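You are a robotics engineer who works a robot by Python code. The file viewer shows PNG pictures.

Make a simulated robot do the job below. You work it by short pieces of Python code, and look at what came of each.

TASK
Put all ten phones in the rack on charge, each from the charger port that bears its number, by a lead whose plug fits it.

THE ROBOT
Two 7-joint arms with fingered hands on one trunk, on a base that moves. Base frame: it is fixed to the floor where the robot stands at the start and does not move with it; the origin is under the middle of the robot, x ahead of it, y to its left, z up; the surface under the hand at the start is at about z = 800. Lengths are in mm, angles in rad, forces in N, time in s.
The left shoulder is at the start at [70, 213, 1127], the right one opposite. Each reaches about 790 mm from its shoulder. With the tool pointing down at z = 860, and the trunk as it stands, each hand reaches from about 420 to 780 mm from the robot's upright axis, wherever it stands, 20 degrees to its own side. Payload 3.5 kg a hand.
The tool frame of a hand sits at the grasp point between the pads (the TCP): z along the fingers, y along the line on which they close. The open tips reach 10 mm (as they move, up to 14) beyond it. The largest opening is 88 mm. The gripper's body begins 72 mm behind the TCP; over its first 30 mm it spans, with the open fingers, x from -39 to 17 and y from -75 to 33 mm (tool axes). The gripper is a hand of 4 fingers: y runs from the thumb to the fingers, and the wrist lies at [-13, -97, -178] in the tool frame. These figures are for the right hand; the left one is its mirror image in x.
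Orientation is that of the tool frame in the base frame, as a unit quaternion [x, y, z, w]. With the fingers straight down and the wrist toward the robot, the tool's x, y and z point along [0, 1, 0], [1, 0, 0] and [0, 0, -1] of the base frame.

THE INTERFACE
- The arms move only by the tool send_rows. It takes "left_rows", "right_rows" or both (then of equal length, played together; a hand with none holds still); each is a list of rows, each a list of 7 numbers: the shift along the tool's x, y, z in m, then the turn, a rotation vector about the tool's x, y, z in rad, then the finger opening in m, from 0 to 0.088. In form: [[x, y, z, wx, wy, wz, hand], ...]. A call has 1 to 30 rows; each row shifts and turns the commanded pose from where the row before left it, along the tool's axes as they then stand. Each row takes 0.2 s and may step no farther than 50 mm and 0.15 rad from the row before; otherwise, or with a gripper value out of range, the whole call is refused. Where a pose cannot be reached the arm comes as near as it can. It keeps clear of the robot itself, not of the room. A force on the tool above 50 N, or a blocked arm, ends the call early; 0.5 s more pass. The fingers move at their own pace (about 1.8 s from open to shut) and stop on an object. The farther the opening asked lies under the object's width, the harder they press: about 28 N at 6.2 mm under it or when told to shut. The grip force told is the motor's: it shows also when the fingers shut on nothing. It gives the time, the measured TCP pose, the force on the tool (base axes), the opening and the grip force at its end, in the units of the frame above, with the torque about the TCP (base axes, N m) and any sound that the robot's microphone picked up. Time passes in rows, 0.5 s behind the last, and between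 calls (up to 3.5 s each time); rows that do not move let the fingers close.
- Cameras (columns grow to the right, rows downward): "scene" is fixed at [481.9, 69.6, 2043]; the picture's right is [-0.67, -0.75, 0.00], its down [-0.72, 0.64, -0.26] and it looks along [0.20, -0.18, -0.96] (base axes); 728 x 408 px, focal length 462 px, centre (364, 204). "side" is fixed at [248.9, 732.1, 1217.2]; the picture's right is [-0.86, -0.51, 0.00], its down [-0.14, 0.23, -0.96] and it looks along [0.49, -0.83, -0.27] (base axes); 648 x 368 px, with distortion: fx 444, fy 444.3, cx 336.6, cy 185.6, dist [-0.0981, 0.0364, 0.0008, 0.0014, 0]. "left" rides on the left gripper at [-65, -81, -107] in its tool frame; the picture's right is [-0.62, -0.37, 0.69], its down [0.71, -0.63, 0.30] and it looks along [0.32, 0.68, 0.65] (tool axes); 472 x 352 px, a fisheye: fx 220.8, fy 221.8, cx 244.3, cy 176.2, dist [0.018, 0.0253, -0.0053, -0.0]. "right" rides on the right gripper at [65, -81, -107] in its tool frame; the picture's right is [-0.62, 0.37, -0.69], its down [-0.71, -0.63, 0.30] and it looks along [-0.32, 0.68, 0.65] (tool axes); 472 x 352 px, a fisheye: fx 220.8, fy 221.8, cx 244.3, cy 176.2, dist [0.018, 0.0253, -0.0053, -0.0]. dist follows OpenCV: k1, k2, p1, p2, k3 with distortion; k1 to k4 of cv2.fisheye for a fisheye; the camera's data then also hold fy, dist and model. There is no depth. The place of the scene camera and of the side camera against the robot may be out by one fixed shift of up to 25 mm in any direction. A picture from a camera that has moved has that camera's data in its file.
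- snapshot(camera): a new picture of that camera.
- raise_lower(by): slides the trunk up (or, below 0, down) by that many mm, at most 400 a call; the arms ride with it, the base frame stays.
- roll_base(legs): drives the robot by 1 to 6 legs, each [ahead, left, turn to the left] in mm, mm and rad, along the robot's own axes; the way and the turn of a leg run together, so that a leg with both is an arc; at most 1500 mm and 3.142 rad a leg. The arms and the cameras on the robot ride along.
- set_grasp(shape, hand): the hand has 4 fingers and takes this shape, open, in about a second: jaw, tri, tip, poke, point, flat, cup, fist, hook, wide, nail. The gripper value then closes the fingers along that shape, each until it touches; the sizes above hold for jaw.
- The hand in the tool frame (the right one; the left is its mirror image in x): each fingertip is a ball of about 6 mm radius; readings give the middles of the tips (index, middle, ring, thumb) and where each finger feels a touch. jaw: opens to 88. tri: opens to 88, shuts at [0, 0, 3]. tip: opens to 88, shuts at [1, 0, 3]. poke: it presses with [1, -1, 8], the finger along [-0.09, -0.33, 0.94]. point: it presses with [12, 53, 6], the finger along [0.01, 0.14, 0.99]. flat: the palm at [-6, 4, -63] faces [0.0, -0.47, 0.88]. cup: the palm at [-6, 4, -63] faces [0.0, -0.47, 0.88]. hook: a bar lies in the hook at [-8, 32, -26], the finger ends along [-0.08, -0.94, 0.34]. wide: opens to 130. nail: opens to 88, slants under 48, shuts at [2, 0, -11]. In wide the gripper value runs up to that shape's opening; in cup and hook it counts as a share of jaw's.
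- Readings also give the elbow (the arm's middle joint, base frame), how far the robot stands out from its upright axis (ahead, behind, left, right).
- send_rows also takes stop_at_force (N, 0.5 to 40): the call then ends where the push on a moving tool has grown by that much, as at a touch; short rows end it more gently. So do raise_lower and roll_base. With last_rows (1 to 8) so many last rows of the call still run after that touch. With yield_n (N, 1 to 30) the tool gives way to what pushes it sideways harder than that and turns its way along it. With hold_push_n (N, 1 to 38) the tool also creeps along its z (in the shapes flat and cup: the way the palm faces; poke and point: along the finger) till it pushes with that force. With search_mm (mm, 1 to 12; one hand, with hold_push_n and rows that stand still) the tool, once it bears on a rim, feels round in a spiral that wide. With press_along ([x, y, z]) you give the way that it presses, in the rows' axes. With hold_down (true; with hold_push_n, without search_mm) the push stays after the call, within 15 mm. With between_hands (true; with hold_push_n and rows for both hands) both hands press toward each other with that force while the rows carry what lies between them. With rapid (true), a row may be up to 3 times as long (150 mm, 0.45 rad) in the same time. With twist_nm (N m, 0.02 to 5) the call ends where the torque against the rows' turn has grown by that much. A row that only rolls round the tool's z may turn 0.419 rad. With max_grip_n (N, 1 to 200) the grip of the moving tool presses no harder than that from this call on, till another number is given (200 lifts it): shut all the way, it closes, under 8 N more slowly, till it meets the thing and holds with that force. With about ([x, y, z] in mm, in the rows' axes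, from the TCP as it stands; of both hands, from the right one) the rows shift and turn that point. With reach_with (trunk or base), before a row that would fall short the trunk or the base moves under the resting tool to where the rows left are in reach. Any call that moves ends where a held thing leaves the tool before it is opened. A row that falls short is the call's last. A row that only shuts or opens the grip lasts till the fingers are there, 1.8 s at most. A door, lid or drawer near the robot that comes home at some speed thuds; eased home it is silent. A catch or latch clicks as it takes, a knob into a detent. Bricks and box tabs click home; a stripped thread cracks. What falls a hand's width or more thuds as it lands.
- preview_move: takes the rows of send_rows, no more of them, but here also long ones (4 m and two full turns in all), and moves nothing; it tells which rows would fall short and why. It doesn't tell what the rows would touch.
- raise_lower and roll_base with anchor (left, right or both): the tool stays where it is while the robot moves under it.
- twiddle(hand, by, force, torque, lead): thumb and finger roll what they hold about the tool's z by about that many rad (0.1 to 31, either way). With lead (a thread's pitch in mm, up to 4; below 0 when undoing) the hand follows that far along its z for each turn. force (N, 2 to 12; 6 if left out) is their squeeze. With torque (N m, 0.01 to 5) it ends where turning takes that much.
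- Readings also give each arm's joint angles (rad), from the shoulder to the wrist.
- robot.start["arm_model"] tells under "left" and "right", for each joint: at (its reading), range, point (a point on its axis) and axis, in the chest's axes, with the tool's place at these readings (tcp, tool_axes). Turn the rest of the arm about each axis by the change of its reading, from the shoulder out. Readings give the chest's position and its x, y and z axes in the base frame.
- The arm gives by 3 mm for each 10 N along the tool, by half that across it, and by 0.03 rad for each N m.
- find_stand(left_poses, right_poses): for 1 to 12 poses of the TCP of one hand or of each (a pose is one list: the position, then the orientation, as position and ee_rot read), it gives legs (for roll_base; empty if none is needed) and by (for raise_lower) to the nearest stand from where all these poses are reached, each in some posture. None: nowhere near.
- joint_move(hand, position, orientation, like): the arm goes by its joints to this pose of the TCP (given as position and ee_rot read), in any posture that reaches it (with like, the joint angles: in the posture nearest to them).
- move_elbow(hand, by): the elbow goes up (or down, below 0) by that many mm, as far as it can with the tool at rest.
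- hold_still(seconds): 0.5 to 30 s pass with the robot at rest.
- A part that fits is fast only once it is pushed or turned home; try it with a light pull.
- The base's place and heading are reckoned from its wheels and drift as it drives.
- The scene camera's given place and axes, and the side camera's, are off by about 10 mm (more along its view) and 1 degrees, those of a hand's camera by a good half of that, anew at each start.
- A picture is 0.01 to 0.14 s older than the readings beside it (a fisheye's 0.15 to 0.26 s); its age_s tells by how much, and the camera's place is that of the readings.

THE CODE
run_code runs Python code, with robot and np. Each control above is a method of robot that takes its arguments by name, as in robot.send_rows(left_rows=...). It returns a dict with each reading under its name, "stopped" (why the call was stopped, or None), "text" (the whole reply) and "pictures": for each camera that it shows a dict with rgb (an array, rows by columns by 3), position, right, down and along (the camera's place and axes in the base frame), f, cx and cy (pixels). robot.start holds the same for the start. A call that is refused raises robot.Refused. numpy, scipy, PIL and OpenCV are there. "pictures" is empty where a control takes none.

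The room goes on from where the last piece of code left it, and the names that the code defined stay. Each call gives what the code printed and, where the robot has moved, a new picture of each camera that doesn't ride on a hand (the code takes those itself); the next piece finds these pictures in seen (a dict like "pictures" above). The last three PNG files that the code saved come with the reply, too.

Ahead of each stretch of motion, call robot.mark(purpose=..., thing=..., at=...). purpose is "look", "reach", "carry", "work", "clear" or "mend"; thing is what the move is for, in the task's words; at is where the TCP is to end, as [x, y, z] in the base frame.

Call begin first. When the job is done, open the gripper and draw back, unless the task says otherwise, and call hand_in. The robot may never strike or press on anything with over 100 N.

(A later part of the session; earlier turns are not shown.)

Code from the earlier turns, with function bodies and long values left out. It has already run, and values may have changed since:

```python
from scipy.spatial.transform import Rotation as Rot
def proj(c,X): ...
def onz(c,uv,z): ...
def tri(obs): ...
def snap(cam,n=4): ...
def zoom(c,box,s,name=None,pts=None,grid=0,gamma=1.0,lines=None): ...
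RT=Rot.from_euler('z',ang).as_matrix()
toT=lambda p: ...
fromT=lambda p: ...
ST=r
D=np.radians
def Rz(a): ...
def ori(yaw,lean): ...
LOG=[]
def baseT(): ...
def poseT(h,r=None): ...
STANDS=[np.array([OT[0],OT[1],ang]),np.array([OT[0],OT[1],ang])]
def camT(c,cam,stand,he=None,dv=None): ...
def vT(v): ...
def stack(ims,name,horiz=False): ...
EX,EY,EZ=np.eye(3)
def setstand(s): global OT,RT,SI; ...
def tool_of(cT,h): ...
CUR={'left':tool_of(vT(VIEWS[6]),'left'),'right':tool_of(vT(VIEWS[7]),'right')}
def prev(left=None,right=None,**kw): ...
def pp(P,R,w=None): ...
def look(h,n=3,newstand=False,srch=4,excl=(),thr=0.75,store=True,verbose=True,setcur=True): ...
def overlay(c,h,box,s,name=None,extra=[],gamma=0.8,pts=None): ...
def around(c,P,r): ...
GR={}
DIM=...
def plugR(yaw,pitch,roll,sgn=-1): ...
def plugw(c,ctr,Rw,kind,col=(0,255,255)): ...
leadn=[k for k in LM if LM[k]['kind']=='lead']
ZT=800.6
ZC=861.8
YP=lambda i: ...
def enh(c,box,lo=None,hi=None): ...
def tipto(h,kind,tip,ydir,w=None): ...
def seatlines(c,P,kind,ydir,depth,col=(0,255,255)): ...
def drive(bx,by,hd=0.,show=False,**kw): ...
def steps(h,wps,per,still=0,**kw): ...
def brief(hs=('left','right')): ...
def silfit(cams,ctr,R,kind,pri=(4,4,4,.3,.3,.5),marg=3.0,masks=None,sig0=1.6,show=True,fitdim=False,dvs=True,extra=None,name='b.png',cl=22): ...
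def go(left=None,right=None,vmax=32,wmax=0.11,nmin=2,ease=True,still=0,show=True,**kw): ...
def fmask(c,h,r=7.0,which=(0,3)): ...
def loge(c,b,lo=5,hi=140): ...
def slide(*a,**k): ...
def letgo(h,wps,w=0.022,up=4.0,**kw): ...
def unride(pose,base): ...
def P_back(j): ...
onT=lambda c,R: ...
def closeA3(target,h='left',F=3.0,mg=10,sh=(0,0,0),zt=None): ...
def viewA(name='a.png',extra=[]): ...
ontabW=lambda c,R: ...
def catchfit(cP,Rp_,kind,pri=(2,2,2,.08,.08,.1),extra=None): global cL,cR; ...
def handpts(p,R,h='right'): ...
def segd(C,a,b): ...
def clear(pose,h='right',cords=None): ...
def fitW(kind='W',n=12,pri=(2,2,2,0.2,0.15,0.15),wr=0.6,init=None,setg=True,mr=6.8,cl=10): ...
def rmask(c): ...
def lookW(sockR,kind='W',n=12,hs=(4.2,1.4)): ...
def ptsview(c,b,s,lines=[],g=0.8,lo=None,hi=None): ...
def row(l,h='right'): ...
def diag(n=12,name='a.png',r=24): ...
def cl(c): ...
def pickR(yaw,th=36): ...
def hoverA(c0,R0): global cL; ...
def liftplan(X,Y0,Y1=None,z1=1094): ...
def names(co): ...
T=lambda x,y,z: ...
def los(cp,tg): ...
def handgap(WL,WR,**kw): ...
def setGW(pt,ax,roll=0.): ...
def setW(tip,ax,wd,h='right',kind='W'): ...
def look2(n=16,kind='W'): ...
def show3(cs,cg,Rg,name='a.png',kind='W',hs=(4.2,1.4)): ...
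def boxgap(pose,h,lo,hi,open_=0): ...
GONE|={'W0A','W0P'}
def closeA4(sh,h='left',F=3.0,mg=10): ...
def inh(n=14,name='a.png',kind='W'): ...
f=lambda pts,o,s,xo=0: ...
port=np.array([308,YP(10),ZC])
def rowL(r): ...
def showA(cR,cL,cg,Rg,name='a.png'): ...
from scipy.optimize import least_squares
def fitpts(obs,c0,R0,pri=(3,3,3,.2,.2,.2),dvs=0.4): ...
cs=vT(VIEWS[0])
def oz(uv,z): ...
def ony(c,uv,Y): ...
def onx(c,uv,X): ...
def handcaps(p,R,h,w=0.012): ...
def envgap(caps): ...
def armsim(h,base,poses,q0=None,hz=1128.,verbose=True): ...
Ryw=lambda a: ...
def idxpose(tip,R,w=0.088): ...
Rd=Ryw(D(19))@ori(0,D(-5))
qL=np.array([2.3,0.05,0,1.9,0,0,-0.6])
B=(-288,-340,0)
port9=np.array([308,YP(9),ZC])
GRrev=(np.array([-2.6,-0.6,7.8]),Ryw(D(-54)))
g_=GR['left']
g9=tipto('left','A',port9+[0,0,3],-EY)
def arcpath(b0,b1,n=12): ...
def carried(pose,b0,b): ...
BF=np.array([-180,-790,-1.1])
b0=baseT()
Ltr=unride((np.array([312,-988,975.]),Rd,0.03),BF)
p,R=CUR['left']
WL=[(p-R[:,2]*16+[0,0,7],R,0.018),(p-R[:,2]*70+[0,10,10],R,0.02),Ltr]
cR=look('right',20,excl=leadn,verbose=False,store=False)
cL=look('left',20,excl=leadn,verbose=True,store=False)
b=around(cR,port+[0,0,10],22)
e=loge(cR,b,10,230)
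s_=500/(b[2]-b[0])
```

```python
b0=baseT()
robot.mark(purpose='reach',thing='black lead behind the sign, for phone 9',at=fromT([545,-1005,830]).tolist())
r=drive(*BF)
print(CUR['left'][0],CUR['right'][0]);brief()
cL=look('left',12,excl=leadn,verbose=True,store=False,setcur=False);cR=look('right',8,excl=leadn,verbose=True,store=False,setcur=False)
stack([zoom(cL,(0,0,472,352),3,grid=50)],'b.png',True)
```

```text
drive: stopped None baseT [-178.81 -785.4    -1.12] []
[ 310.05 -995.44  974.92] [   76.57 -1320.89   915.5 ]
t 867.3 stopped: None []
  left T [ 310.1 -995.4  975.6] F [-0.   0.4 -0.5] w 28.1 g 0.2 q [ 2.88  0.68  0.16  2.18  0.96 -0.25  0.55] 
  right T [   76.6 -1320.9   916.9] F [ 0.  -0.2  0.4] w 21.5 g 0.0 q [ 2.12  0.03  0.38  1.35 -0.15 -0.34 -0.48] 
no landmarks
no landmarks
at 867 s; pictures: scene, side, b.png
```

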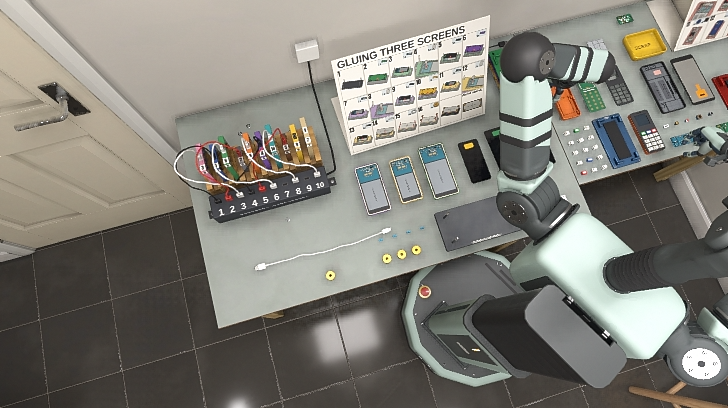

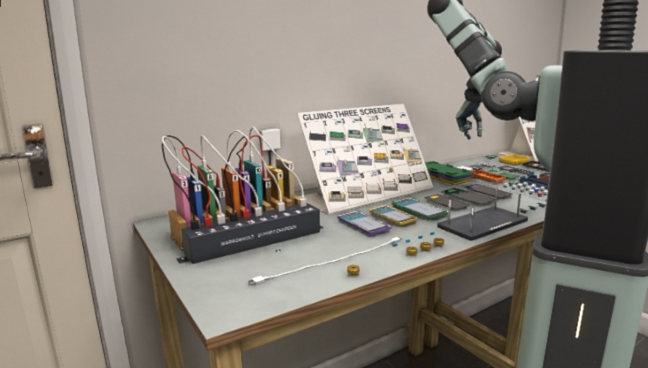

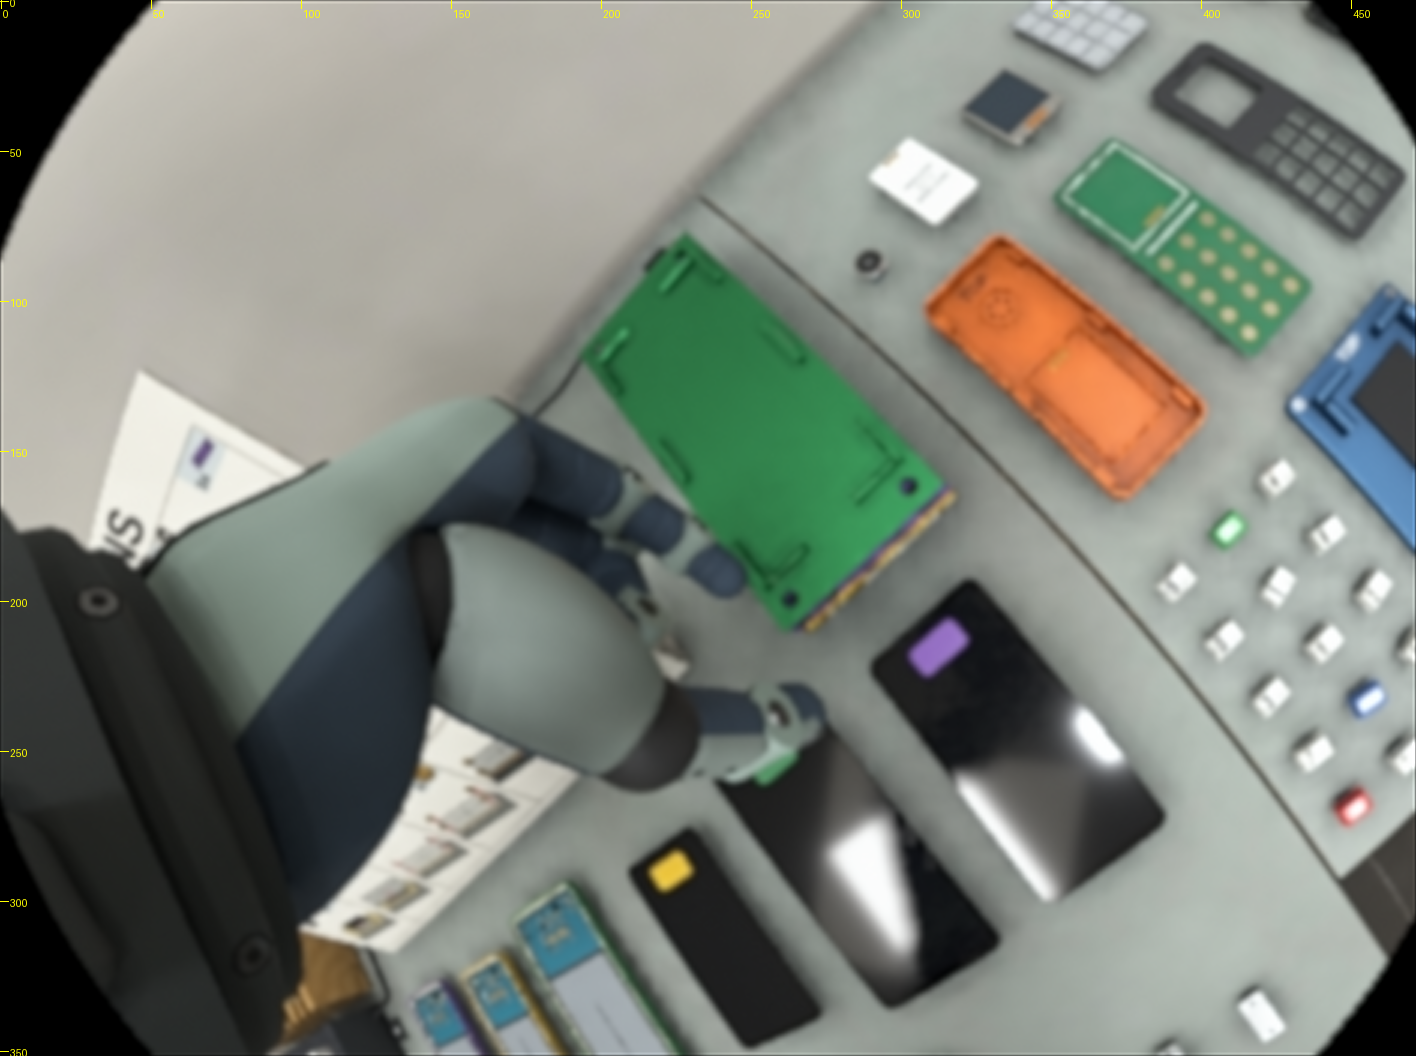

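```python
cs2=dict(cs,rgb=snap('scene',16)['rgb'])
def cent(c,uv,r,fn):
    x0,y0=int(round(uv[0])),int(round(uv[1]));a=c['rgb'][y0-r:y0+r+1,x0-r:x0+r+1];w=np.clip(fn(a),0,None);w=np.clip(w-0.4*w.max(),0,None);yy,xx=np.mgrid[y0-r:y0+r+1,x0-r:x0+r+1]
    return np.array([(w*xx).sum(),(w*yy).sum()])/w.sum()
fP=lambda a:a[...,2]-a[...,1];fY=lambda a:a[...,0]-a[...,2];fW=lambda a:a.min(-1)-np.median(a.min(-1));fK=lambda a:np.median(a.mean(-1))-a.mean(-1);fR=lambda a:a[...,0]-a[...,1];fG=lambda a:a[...,1]-(a[...,0]+a[...,2])/2;fB=lambda a:a[...,2]-a[...,0]
PTS={'purple':(cent(cs,(529,126),8,fP),cent(cL,(313,215),14,fP),804),'yellow':(cent(cs2,(467.5,145.5),7,fY),cent(cL,(223,290),11,fY),804),
 'card':(cent(cs,(556,61),12,fW),cent(cL,(307,60),22,fW),804),'coin':(cent(cs,(540.5,69.5),5,fK),cent(cL,(289,87),7,fK),804),
 'red':(cent(cs,(583,172.5),5,fR),cent(cL,(451,268),8,fR),806),'green':(cent(cs,(576,130),4,fG),cent(cL,(409,176),8,fG),806),'blue':(cent(cs,(589,160),4,fB),cent(cL,(455,232),8,fB),806)}
X3={k:np.ravel(onz(cs,v[0],v[2])) for k,v in PTS.items()}
for k,v in PTS.items(): print(k,v[0].round(1),v[1].round(1),X3[k].round(1),np.ravel(onz(cL,v[1],v[2])).round(1))
stack([zoom(cs,(480,30,620,190),6,grid=10,lines=[([v[0]-[1,0],v[0]+[1,0]],(255,0,255)) for v in PTS.values()])],'a.png',True)
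stack([zoom(cL,(170,50,330,220),6,grid=10)],'b.png',True)
```

```text
purple [529.1 126.5] [312.3 215.3] [ 303.9 -991.6  804. ] [ 297.2 -997.2  804. ]
yellow [468.2 145.4] [223.2 289.9] [ 296.6 -797.1  804. ] [ 295.1 -801.   804. ]
card [556.3  61.5] [307.5  59.8] [  484.5 -1154.    804. ] [  475.5 -1166.1   804. ]
coin [540.9  69.4] [289.1  86.8] [  471.7 -1097.6   804. ] [  465.  -1109.5   804. ]
red [583.3 172.9] [450.  268.4] [  125. -1088.   806.] [  115.2 -1091.3   806. ]
green [575.9 130.6] [409.4 176.3] [  252.9 -1119.6   806. ] [  243. -1128.   806.]
blue [589.3 160.1] [454.7 232.9] [  156.4 -1120.6   806. ] [  146.4 -1124.4   806. ]
at 867 s; pictures: a.png, b.png
```

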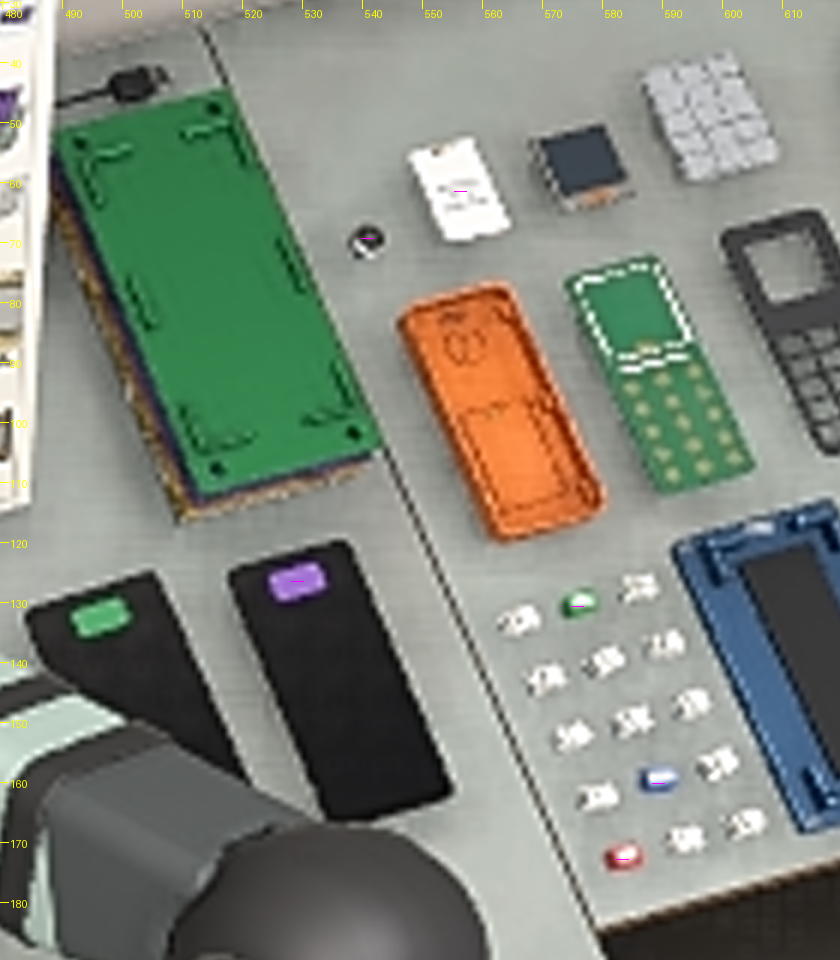

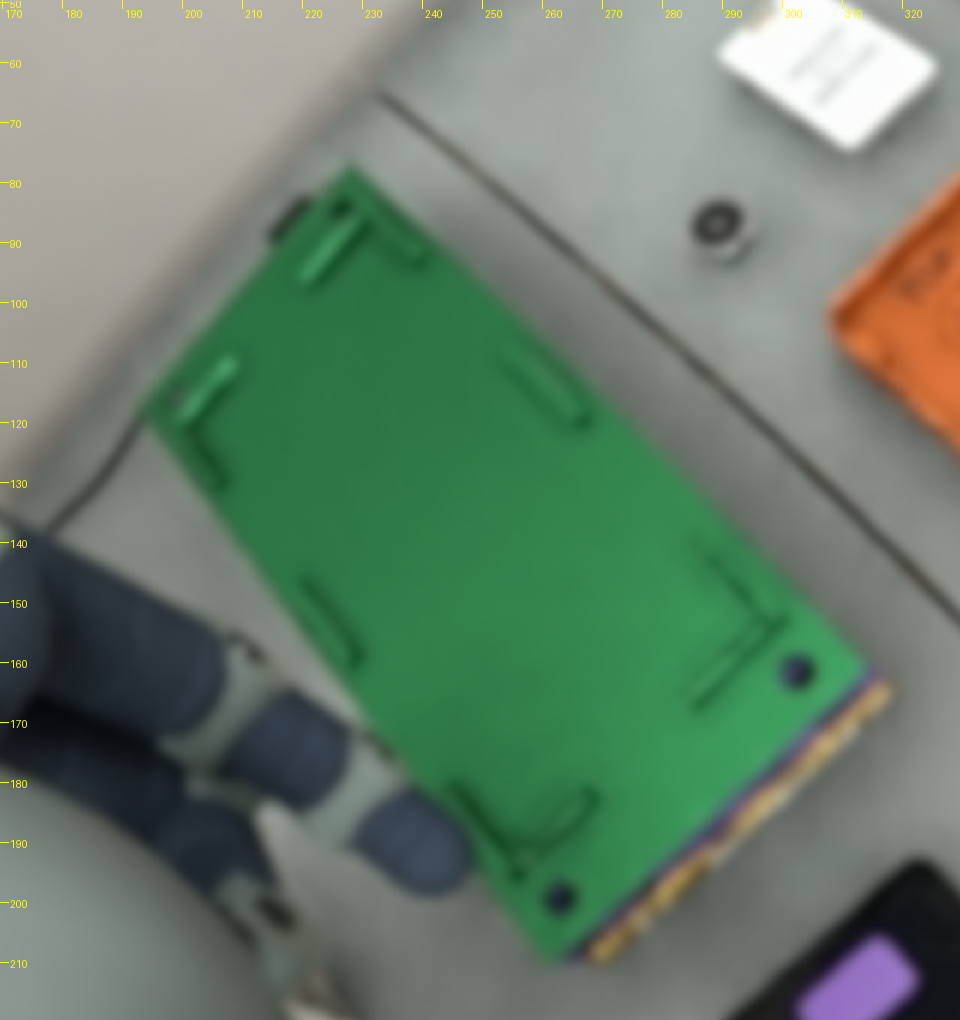

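```python
def restand(cL,pts3,uvs):
    "correct the stand (x,y,heading) so that the known points fall on their pixels"
    v=cL['v'];st=STANDS[v['s']].copy()
    def f(x): return (proj(camT(v['c'],v['cam'],st+x,dv=v['dv']),pts3)-uvs).ravel()
    s=least_squares(f,np.zeros(3),x_scale=[1,1,.002]);print('d',s.x,'res',s.fun.round(1))
    W={h:(fromT(CUR[h][0]),RT@CUR[h][1]) for h in CUR}
    STANDS[v['s']]=st+s.x;setstand(v['s'])
    for h in CUR: CUR[h]=(toT(W[h][0]),RT.T@W[h][1])
    c=vT(v);c['v']=v;print('baseT',baseT(),CUR['left'][0]);return c
cL=restand(cL,np.array(list(X3.values())),np.array([v[1] for v in PTS.values()]))
for n,a,b in [('holeFR',cent(cs,(538.5,101.8),2,fK),cent(cL,(302.5,161.3),4,fK)),('holeFL',cent(cs,(515.7,107.7),2,fK),cent(cL,(263,199.3),4,fK)),('cornerRR',(517.3,44.3),(228.3,76.3)),('cornerRL',(488.3,51.6),(192.8,117.7)),('cornerFR',(543.3,104.2),(314.5,160.7)),('seam',(513.3,33.8),(232,64.5))]:
    X_,e=tri([(cs,a),(cL,b)]);print(n,X_.round(1),e)
print('cord',[np.ravel(onz(cL,uv,802.5)).round() for uv in [(193,120.5),(186,130.5),(178,137.5)]])
```

```text
d [14.64 -8.06 -0.02] res [ 0.8 -0.9  1.3 -0.6  0.3  0.6  0.6  1.  -0.5 -0.5 -1.4  1.  -0.2 -0.3]
baseT [-177.19 -789.28   -1.1 ] [ 316.44 -987.88  974.92]
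holeFR [  359.5 -1031.    835.1] [array([0. , 0.1]), array([-0.2, -0.2])]
holeFL [ 359.2 -958.1  837.3] [array([0. , 0.1]), array([-0.1, -0.1])]
cornerRR [  558.3 -1042.8   834.5] [array([ 0.2, -0.5]), array([0.2, 0.8])]
cornerRL [ 556.8 -947.1  835.8] [array([ 0.1, -0.2]), array([0.1, 0.3])]
cornerFR [  349.4 -1042.5   834. ] [array([-0.1, -0.2]), array([0.4, 0.3])]
seam [  618.1 -1066.7   793.9] [array([-0.,  0.]), array([-0., -0.])]
cord [array([ 587., -932.,  802.]), array([ 584., -907.,  802.]), array([ 590., -884.,  802.])]
at 867 s; pictures: none, as the robot has not moved
```

```python
FRlo,FRhi=np.array([349,-1043,800.]),np.array([558,-946,839.])
Rd=Ryw(D(23))@ori(0,D(-3))
H1=idxpose([587,-1011,836],Rd);H0=idxpose([545,-1005,890],Rd)
for P_ in (H0,H1,idxpose([588.7,-1010,813],Rd)): print(envgap(handcaps(P_[0],P_[1],'left',0.088)))
armsim('left',baseT(),[H0,H1])
prev(left=[H0,H1])
robot.mark(purpose='reach',thing='large plug of the black lead, in the gap behind the frames',at=fromT(H1[0]).tolist())
r=go(left=[H0,H1])
cL=look('left',16,excl=leadn,verbose=False,store=False,setcur=False)
print(ST['left_fingertips'],CUR['left'][0],poseT('left')[0])
stack([zoom(cL,(0,0,472,352),3,grid=50)],'b.png',True)
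```

```text
{'wall': (54, 5), 'fr': (44, 3), 'sign': 68, 'tab': 158, 'low': 120}
{'wall': (12, 5), 'fr': (22, 3), 'sign': 69, 'tab': 104, 'low': 66}
{'wall': (10, 5), 'fr': (6, 0), 'sign': 68, 'tab': 81, 'low': 43}
q [ 2.33  0.75  0.09  1.29  0.75 -0.5   0.02] err 0.0 mg 0.63 sign 76 wall 91 zlow 1063 elbow [ 301. -821. 1259.] wrist [ 481. -978. 1111.] reach 492
q [ 2.02  0.73  0.14  0.98  0.61 -0.59  0.01] err 0.0 mg 0.86 sign 61 wall 49 zlow 1009 elbow [ 313. -853. 1200.] wrist [ 523. -984. 1057.] reach 536
10 ['every row is in reach']
t 870.3 stopped: None []
  left T [  538.4 -1009.    859.8] F [ 0.6 -0.5 -0.4] w 84.0 g 0.1 q [ 2.08  0.73  0.09  1.05  0.58 -0.57  0.04] 
[[0.0, 45.3, 2.7], [7.1, -4.3, -39.8], [21.0, -6.4, -46.3], [-0.1, -49.9, 0.2]] [  542.57 -1005.9    856.74] [  538.43 -1009.03   859.8 ]
at 870 s; pictures: scene, side, b.png
```

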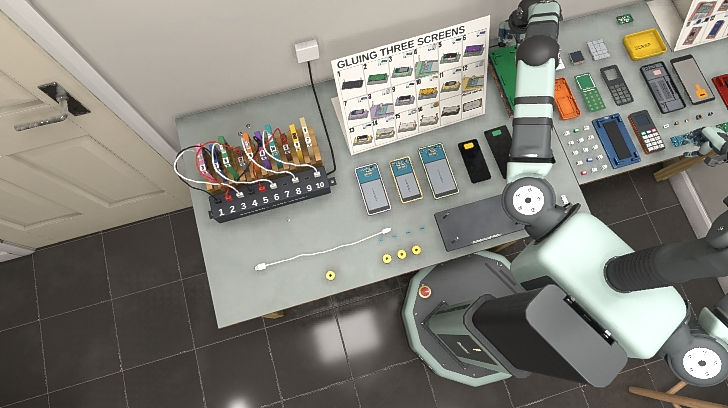

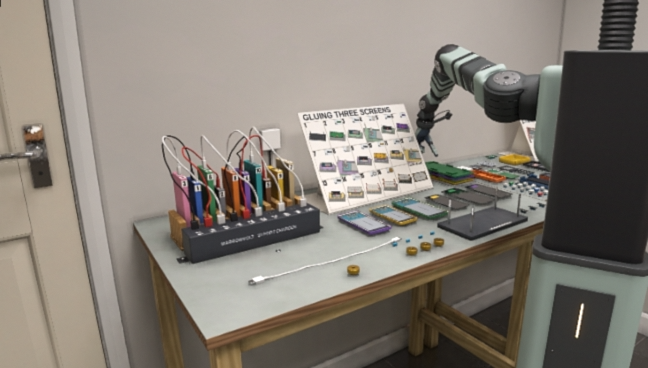

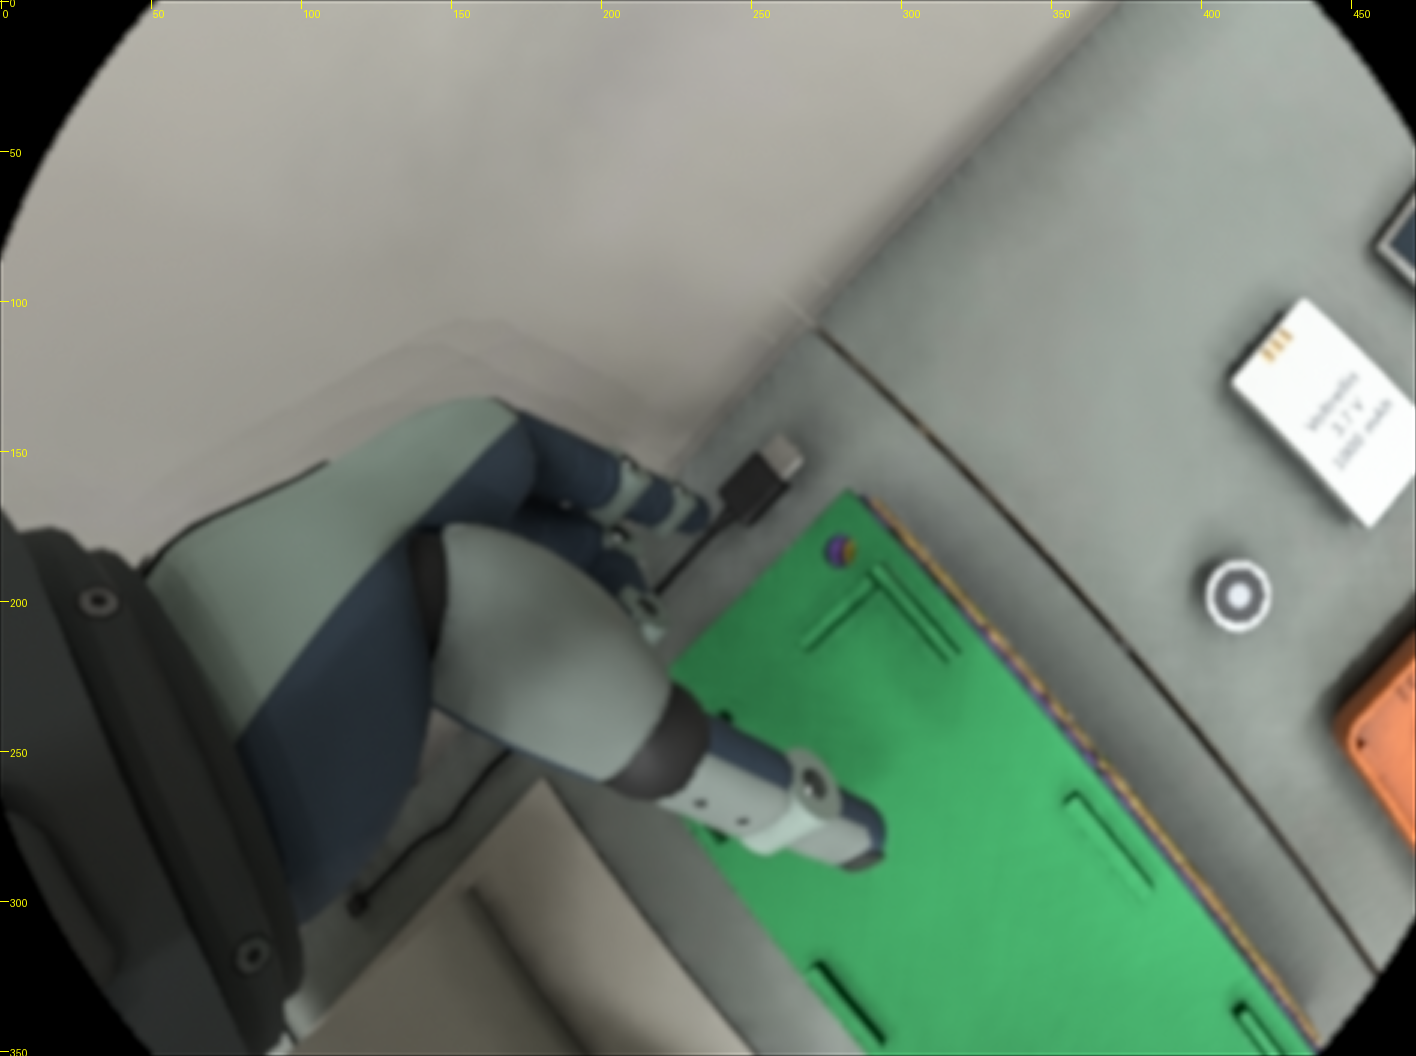

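```python
cL1=cL
fk_=lambda a:a.mean(-1)-np.median(a.mean(-1))
hole=tri([(cs,cent(cs,(515,47.6),2,fK)),(vT(dict(cL['v'],dv=np.zeros(6))),(280,183))]);print('holeRR',hole)
for dv in (np.zeros(6),cL['v']['dv']):
    c=vT(dict(cL['v'],dv=dv));print(dv.round(3),c['position'].round(1),'coin',np.ravel(onz(c,(412.3,198.3),807)).round(1),'RR',np.ravel(onz(c,(283,162.5),835)).round(1),'seam',np.ravel(onz(c,(272.5,109),800.6)).round(1),'plug',np.ravel(onz(c,(250,163),807.8)).round(1),'P',np.ravel(onz(c,(119,301),804)).round(1),'idx',proj(c,CUR['left'][0]+CUR['left'][1]@np.array(ST['left_fingertips'][0])))
c=vT(dict(cL['v'],dv=np.zeros(6)));c['v']=dict(cL['v'],dv=np.zeros(6));CUR['left']=tool_of(c,'left');cL=c
c0=np.ravel(onz(cL,(251,163.5),805));c0[2]=ZT+3.6
cA,RA=silfit([(cL,1.0)],c0,plugR(0,0,0,-1),'A',extra=lambda c,R:[(c[2]-ZT-3.6)/0.1],pri=(3,3,3,.15,.01,.01),cl=14,dvs=0.02,masks=[fmask(cL,'left',6.8)])
it=CUR['left'][0]+CUR['left'][1]@np.array(ST['left_fingertips'][0])
print(cA,RA[:,2],'index tip',it)
b=(205,125,295,215);e=enh(cL,b)
stack([zoom(e,b,9,grid=10),overlay(e,'left',b,9,extra=plugw(cL,cA,RA,'A'))],'a.png',True)
```

```text
holeRR (array([  545.41, -1031.24,   835.37]), [array([0.3, 0.5]), array([-2., -1.])])
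[0. 0. 0. 0. 0. 0.] [  503.5 -1066.5   993.5] coin [  464.3 -1098.8   807. ] RR [  553.5 -1044.1   835. ] seam [  609.8 -1068.4   800.6] plug [  585.  -1017.1   807.8] P [ 593.5 -671.1  804. ] idx [[227.49 169.98]]
[ 4.   -0.48 -2.09  0.    0.    0.  ] [  507.3 -1065.    991.4] coin [  468.2 -1096.9   807. ] RR [  556.3 -1042.7   835. ] seam [  612.1 -1066.7   800.6] plug [  587.5 -1016.    807.8] P [ 595.7 -673.7  804. ] idx [[229.75 171.33]]
ctr [  586.33 -1017.32   804.19] axis [-0. -1.  0.] width dir [-1.  0.  0.] 
 q [-0.01 -1.19  0.54] [-0.04  0.01 -0.03] sd [0.1  0.12 0.14] [0.67 0.56 0.57] dim [ 7.2 15.1 19.2] px [-0.  0.] cost 48.7
[  586.33 -1017.32   804.19] [-0. -1.  0.] index tip [  579.33 -1008.1    839.31]
at 870 s; pictures: b.png, a.png
```

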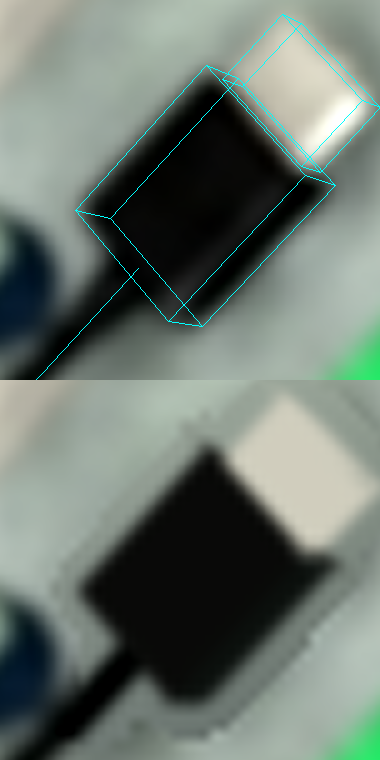

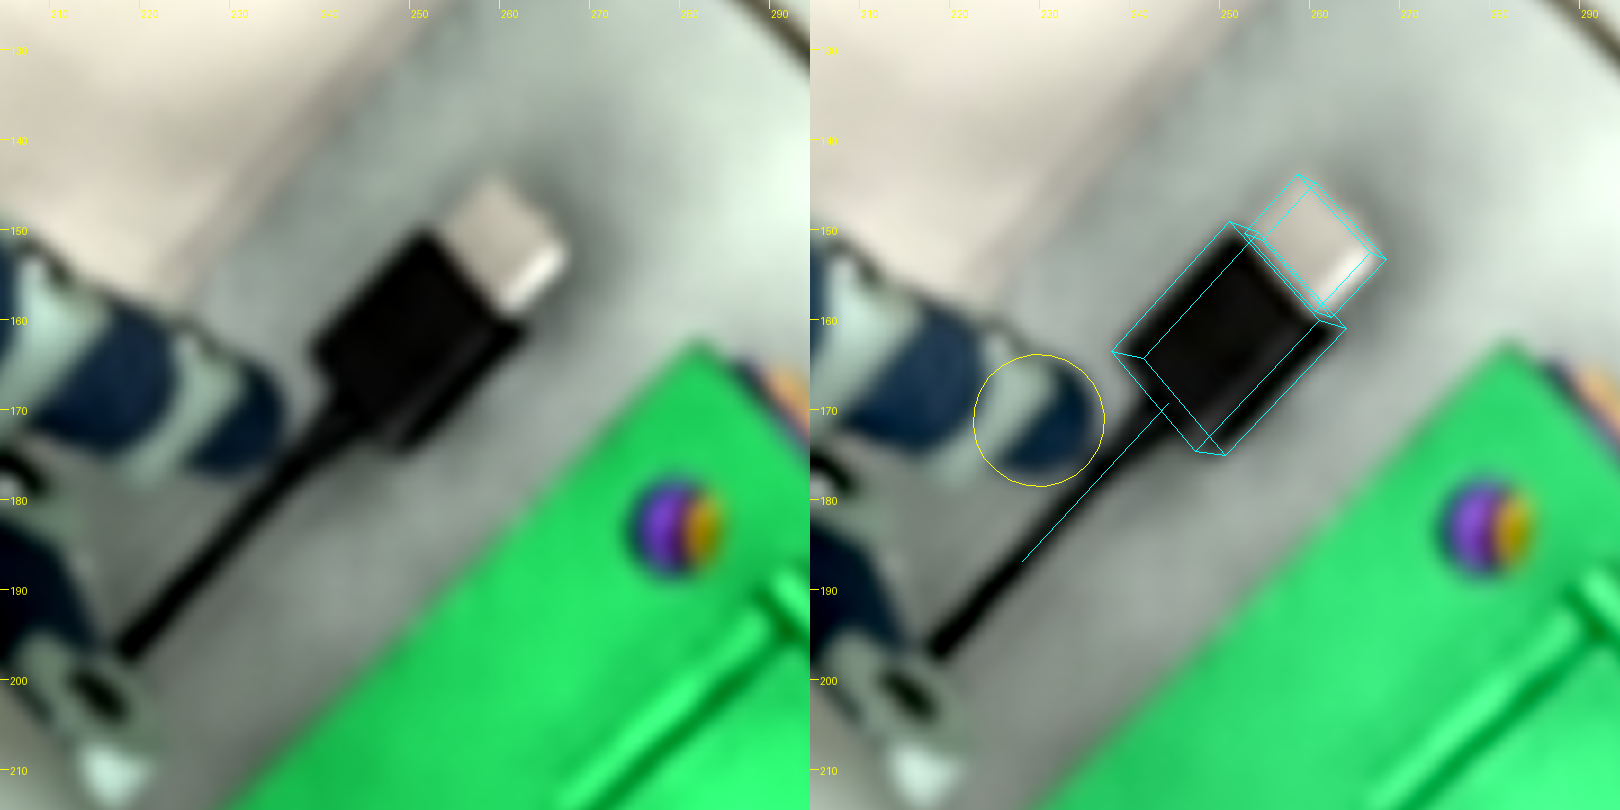

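```python
IT=np.array([0,45.3,2.7])
def ipose(tip,R,w=0.088): return (np.array(tip,float)-R@IT,R,w)
R=CUR['left'][1]
r=steps('left',[ipose([586,-1016,824],R)[:2],ipose([586,-1016,807],R)[:2]],[2,5],stop_at_force=2.5)
def lookfar(n=12,z=9,rr=45):
    c=look('left',n,excl=leadn,verbose=False,store=False,setcur=False);v=dict(c['v'],dv=np.zeros(6));c=vT(v);c['v']=v
    p,R=tool_of(c,'left');print('cam-based TCP',p.round(1),'CUR',CUR['left'][0].round(1),'index',(p+R@np.array(ST['left_fingertips'][0])).round(1),'thumb',(p+R@np.array(ST['left_fingertips'][3])).round(1),row(LOG[-1],'left'))
    return c
cL=lookfar()
b=(195,125,305,225);e=enh(cL,b)
stack([zoom(e,b,8,grid=10),overlay(e,'left',b,8,extra=plugw(cL,cA,RA,'A'))],'a.png',True)
```

```text
t 872.5 stopped stopped in row 7 (left hand): the force  [] cmd [  6.67  -7.9  -32.31] read [  7.83  -6.21 -24.  ] F [-0.86  0.33  1.7 ] g 0.0 left_touch: [[-1.5, 54.8, 5.5], -, -, -]
cam-based TCP [  546.7 -1015.4   832.6] CUR [  543.7 -1013.9   834.8] index [  593.  -1016.3   812.1] thumb [  500.7 -1015.3   851.9]   872.5 z  835.8 xy[ 738.2 -847.7] F[-0.9  0.3  1.7] g  0.0 w 81.5 I[-0.7, 50.6, 1.0] T[-0.1, -49.9, 0.2] tc[-1.5, 54.8, 5.5]None
at 873 s; pictures: scene, side, a.png
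```

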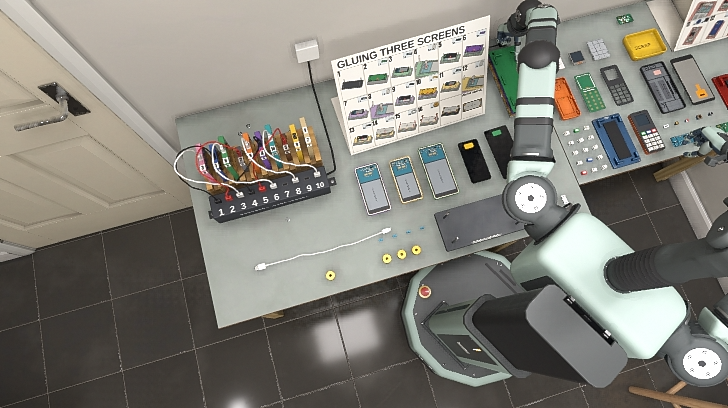

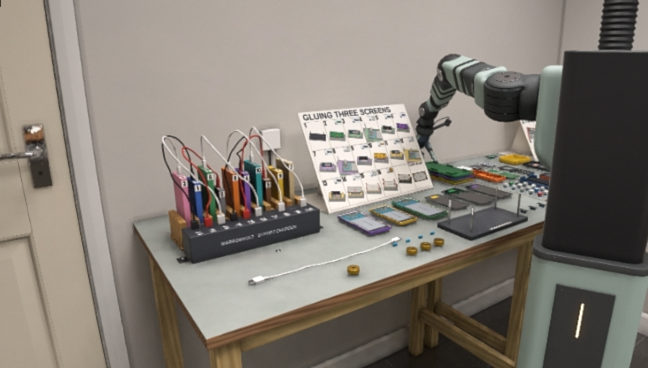

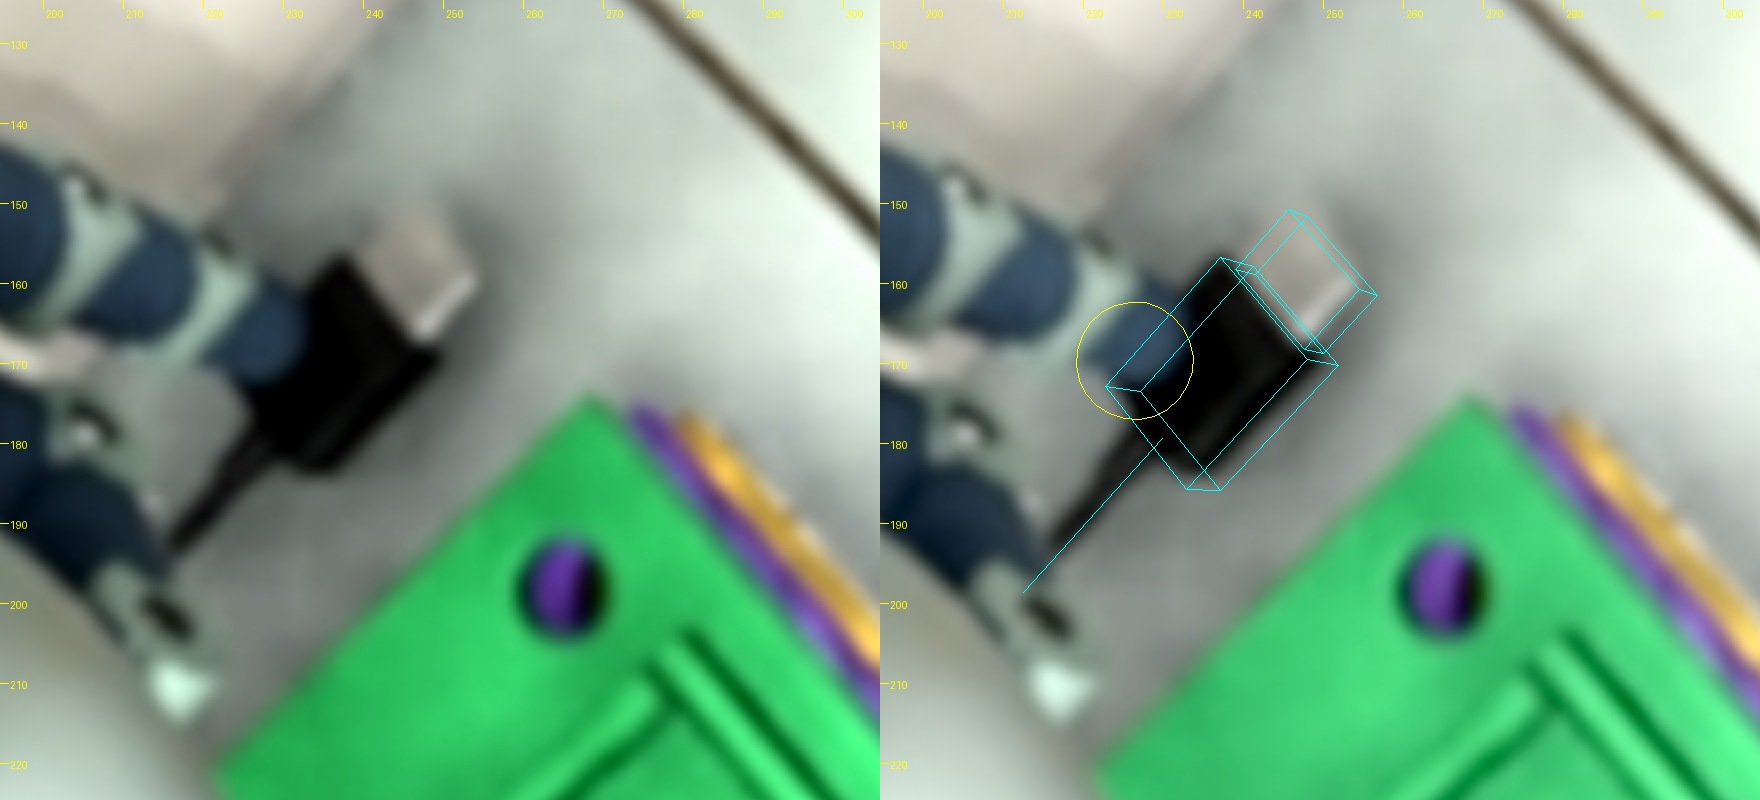

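```python
CUR['left']=tool_of(cL,'left');p,R=CUR['left']
r=steps('left',[(p+[-2,0,3.5],R),(p+[-6.5,-0.5,2.5],R)],[1,1])
robot.mark(purpose='work',thing='slide the black lead\'s large plug out of the gap behind the frames',at=fromT(p+[-30,-100,0]).tolist())
r=slide('left',2.5,[0,0,-2],n=1,still=2)
cL=lookfar();b=(195,125,305,225);e=enh(cL,b);i1=zoom(e,b,8,grid=10)
r=slide('left',2.5,[0,-22,0],n=4,still=0)
cL=lookfar();e=enh(cL,b)
stack([i1,zoom(e,b,8,grid=10)],'a.png',True)
```

```text
t 873.7 stopped None [] cmd [-6.5 -0.5  2.5] read [-6.25 -0.44  0.3 ] F [-0.39 -0.33 -0.9 ] g 0.0 None
t 874.7 stopped: None []
  left T [  540.1 -1015.6   833.7] F [-0.3  0.4  3.7] w 87.3 g 0.0 q [ 1.98  0.71  0.13  0.99  0.53 -0.56  0.08]  [[-3.2, 53.7, 6.2], -, -, -]
moved [ 0.09  0.05 -2.4 ] meanF [-0.34  0.4   3.7 ]
cam-based TCP [  540.5 -1015.    833.2] CUR [  540.3 -1015.8   832.7] index [  585.4 -1015.9   811.8] thumb [  494.3 -1015.    852.1]   874.7 z  833.7 xy[ 732.6 -845.1] F[-0.3  0.4  3.7] g  0.0 w 87.3 I[-0.6, 49.7, 2.6] T[-0.1, -49.9, 0.2] tc[-3.2, 53.7, 6.2]None
t 876.0 stopped: None []
  left T [  540.2 -1037.3   833.3] F [0.3 1.2 0. ] w 88.0 g 0.0 q [ 1.91  0.66  0.15  0.9   0.53 -0.63  0.11] 
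moved [  0.1 -21.7  -0.4] meanF [0.27 1.17 0.  ]
cam-based TCP [  538.5 -1037.4   833.4] CUR [  540.4 -1037.5   832.3] index [  583.3 -1037.1   812.7] thumb [  492.5 -1037.4   852.8]   876.0 z  833.3 xy[ 722.3 -864.2] F[0.3 1.2 0. ] g  0.0 w 88.0 I[0.4, 49.4, 1.5] T[-0.1, -49.9, 0.2] tcNoneNone
at 876 s; pictures: scene, side, a.png
```

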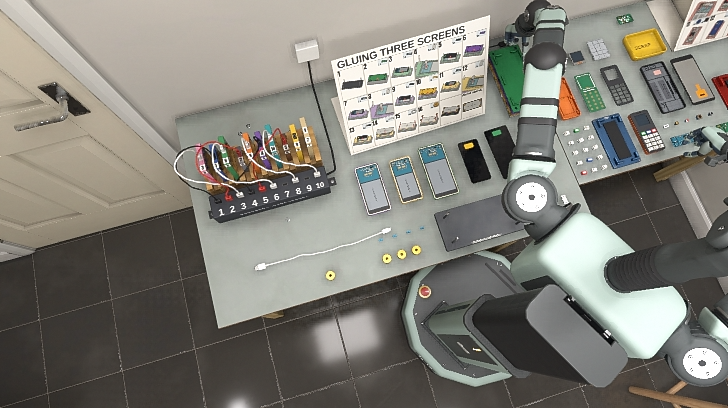

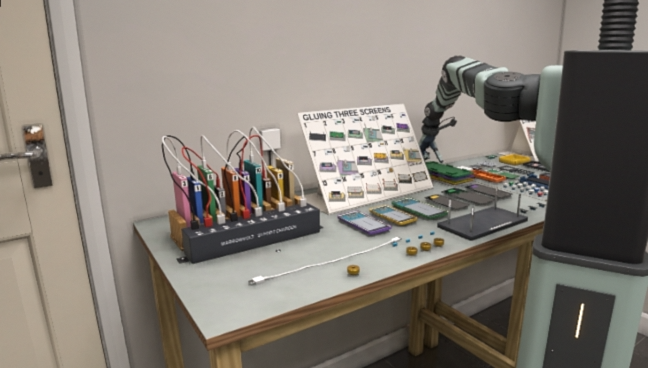

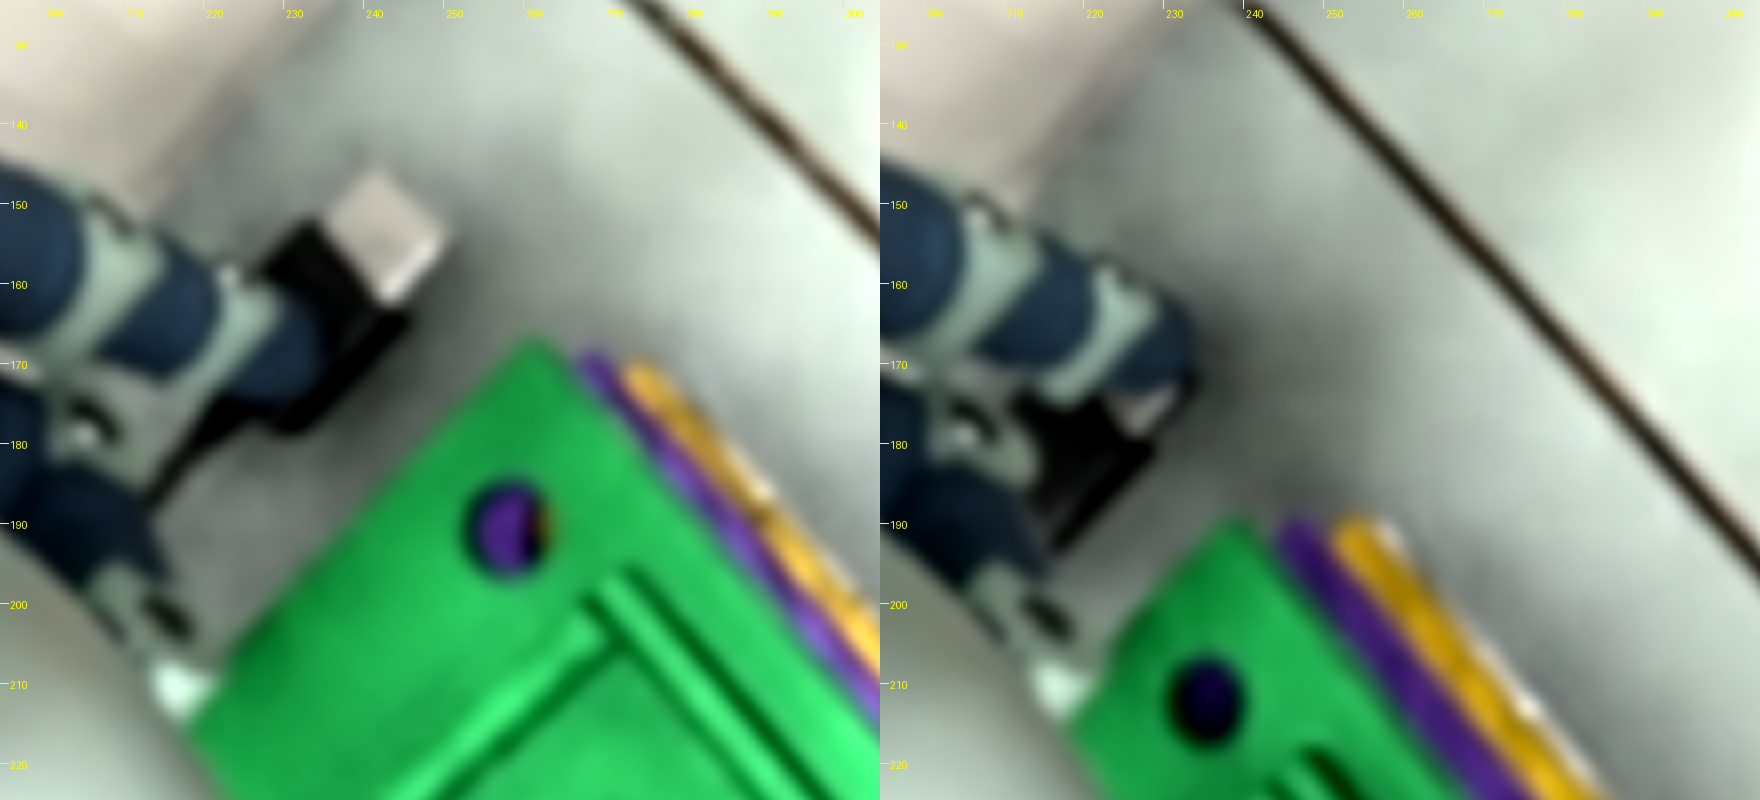

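```python
CUR['left']=tool_of(cL,'left');p,R=CUR['left'];IT=np.array([0,49.6,2.0])
g=ipose([587,-999.5,817.5],R)
robot.mark(purpose='mend',thing='fingertip behind the black large plug, to push it out of the gap',at=fromT(g[0]).tolist())
r=steps('left',[(p+[1,4,6],R),(g[0]+[0,-8,2],R),g[:2]],[1,2,1],still=1)
cL=lookfar();CUR['left']=tool_of(cL,'left')
cA,RA=silfit([(cL,1.0)],cA,RA,'A',extra=lambda c,R:[(c[2]-ZT-3.6)/0.1],pri=(3,3,3,.15,.01,.01),cl=14,dvs=0.02,masks=[fmask(cL,'left',6.8)])
b=(195,125,305,225);e=enh(cL,b)
stack([zoom(e,b,8,grid=10),overlay(e,'left',b,8,extra=plugw(cL,cA,RA,'A'))],'a.png',True)
```

```text
t 877.6 stopped None [] cmd [ 3.68 37.99  5.31] read [ 3.21 38.42  5.1 ] F [0.13 0.18 0.1 ] g 0.1 None
cam-based TCP [ 543.2 -998.4  837.8] CUR [ 542.1 -999.4  838.7] index [ 588.2 -998.1  817.2] thumb [ 497.1 -998.4  856.9]   877.6 z  838.4 xy[ 743.5 -832. ] F[0.1 0.2 0.1] g  0.1 w 88.0 I[0.4, 49.4, 1.5] T[-0.1, -49.9, 0.2] tcNoneNone
ctr [  587.21 -1017.6    804.19] axis [ 0.01 -1.   -0.  ] width dir [-1.   -0.01  0.  ] 
 q [-0.   -0.88  0.28] [ 0.33 -0.03 -0.02] sd [0.1  0.11 0.13] [0.59 0.55 0.57] dim [ 7.2 15.1 19.2] px [-0. -0.] cost 60.3
at 878 s; pictures: scene, side, b.png, a.png
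```

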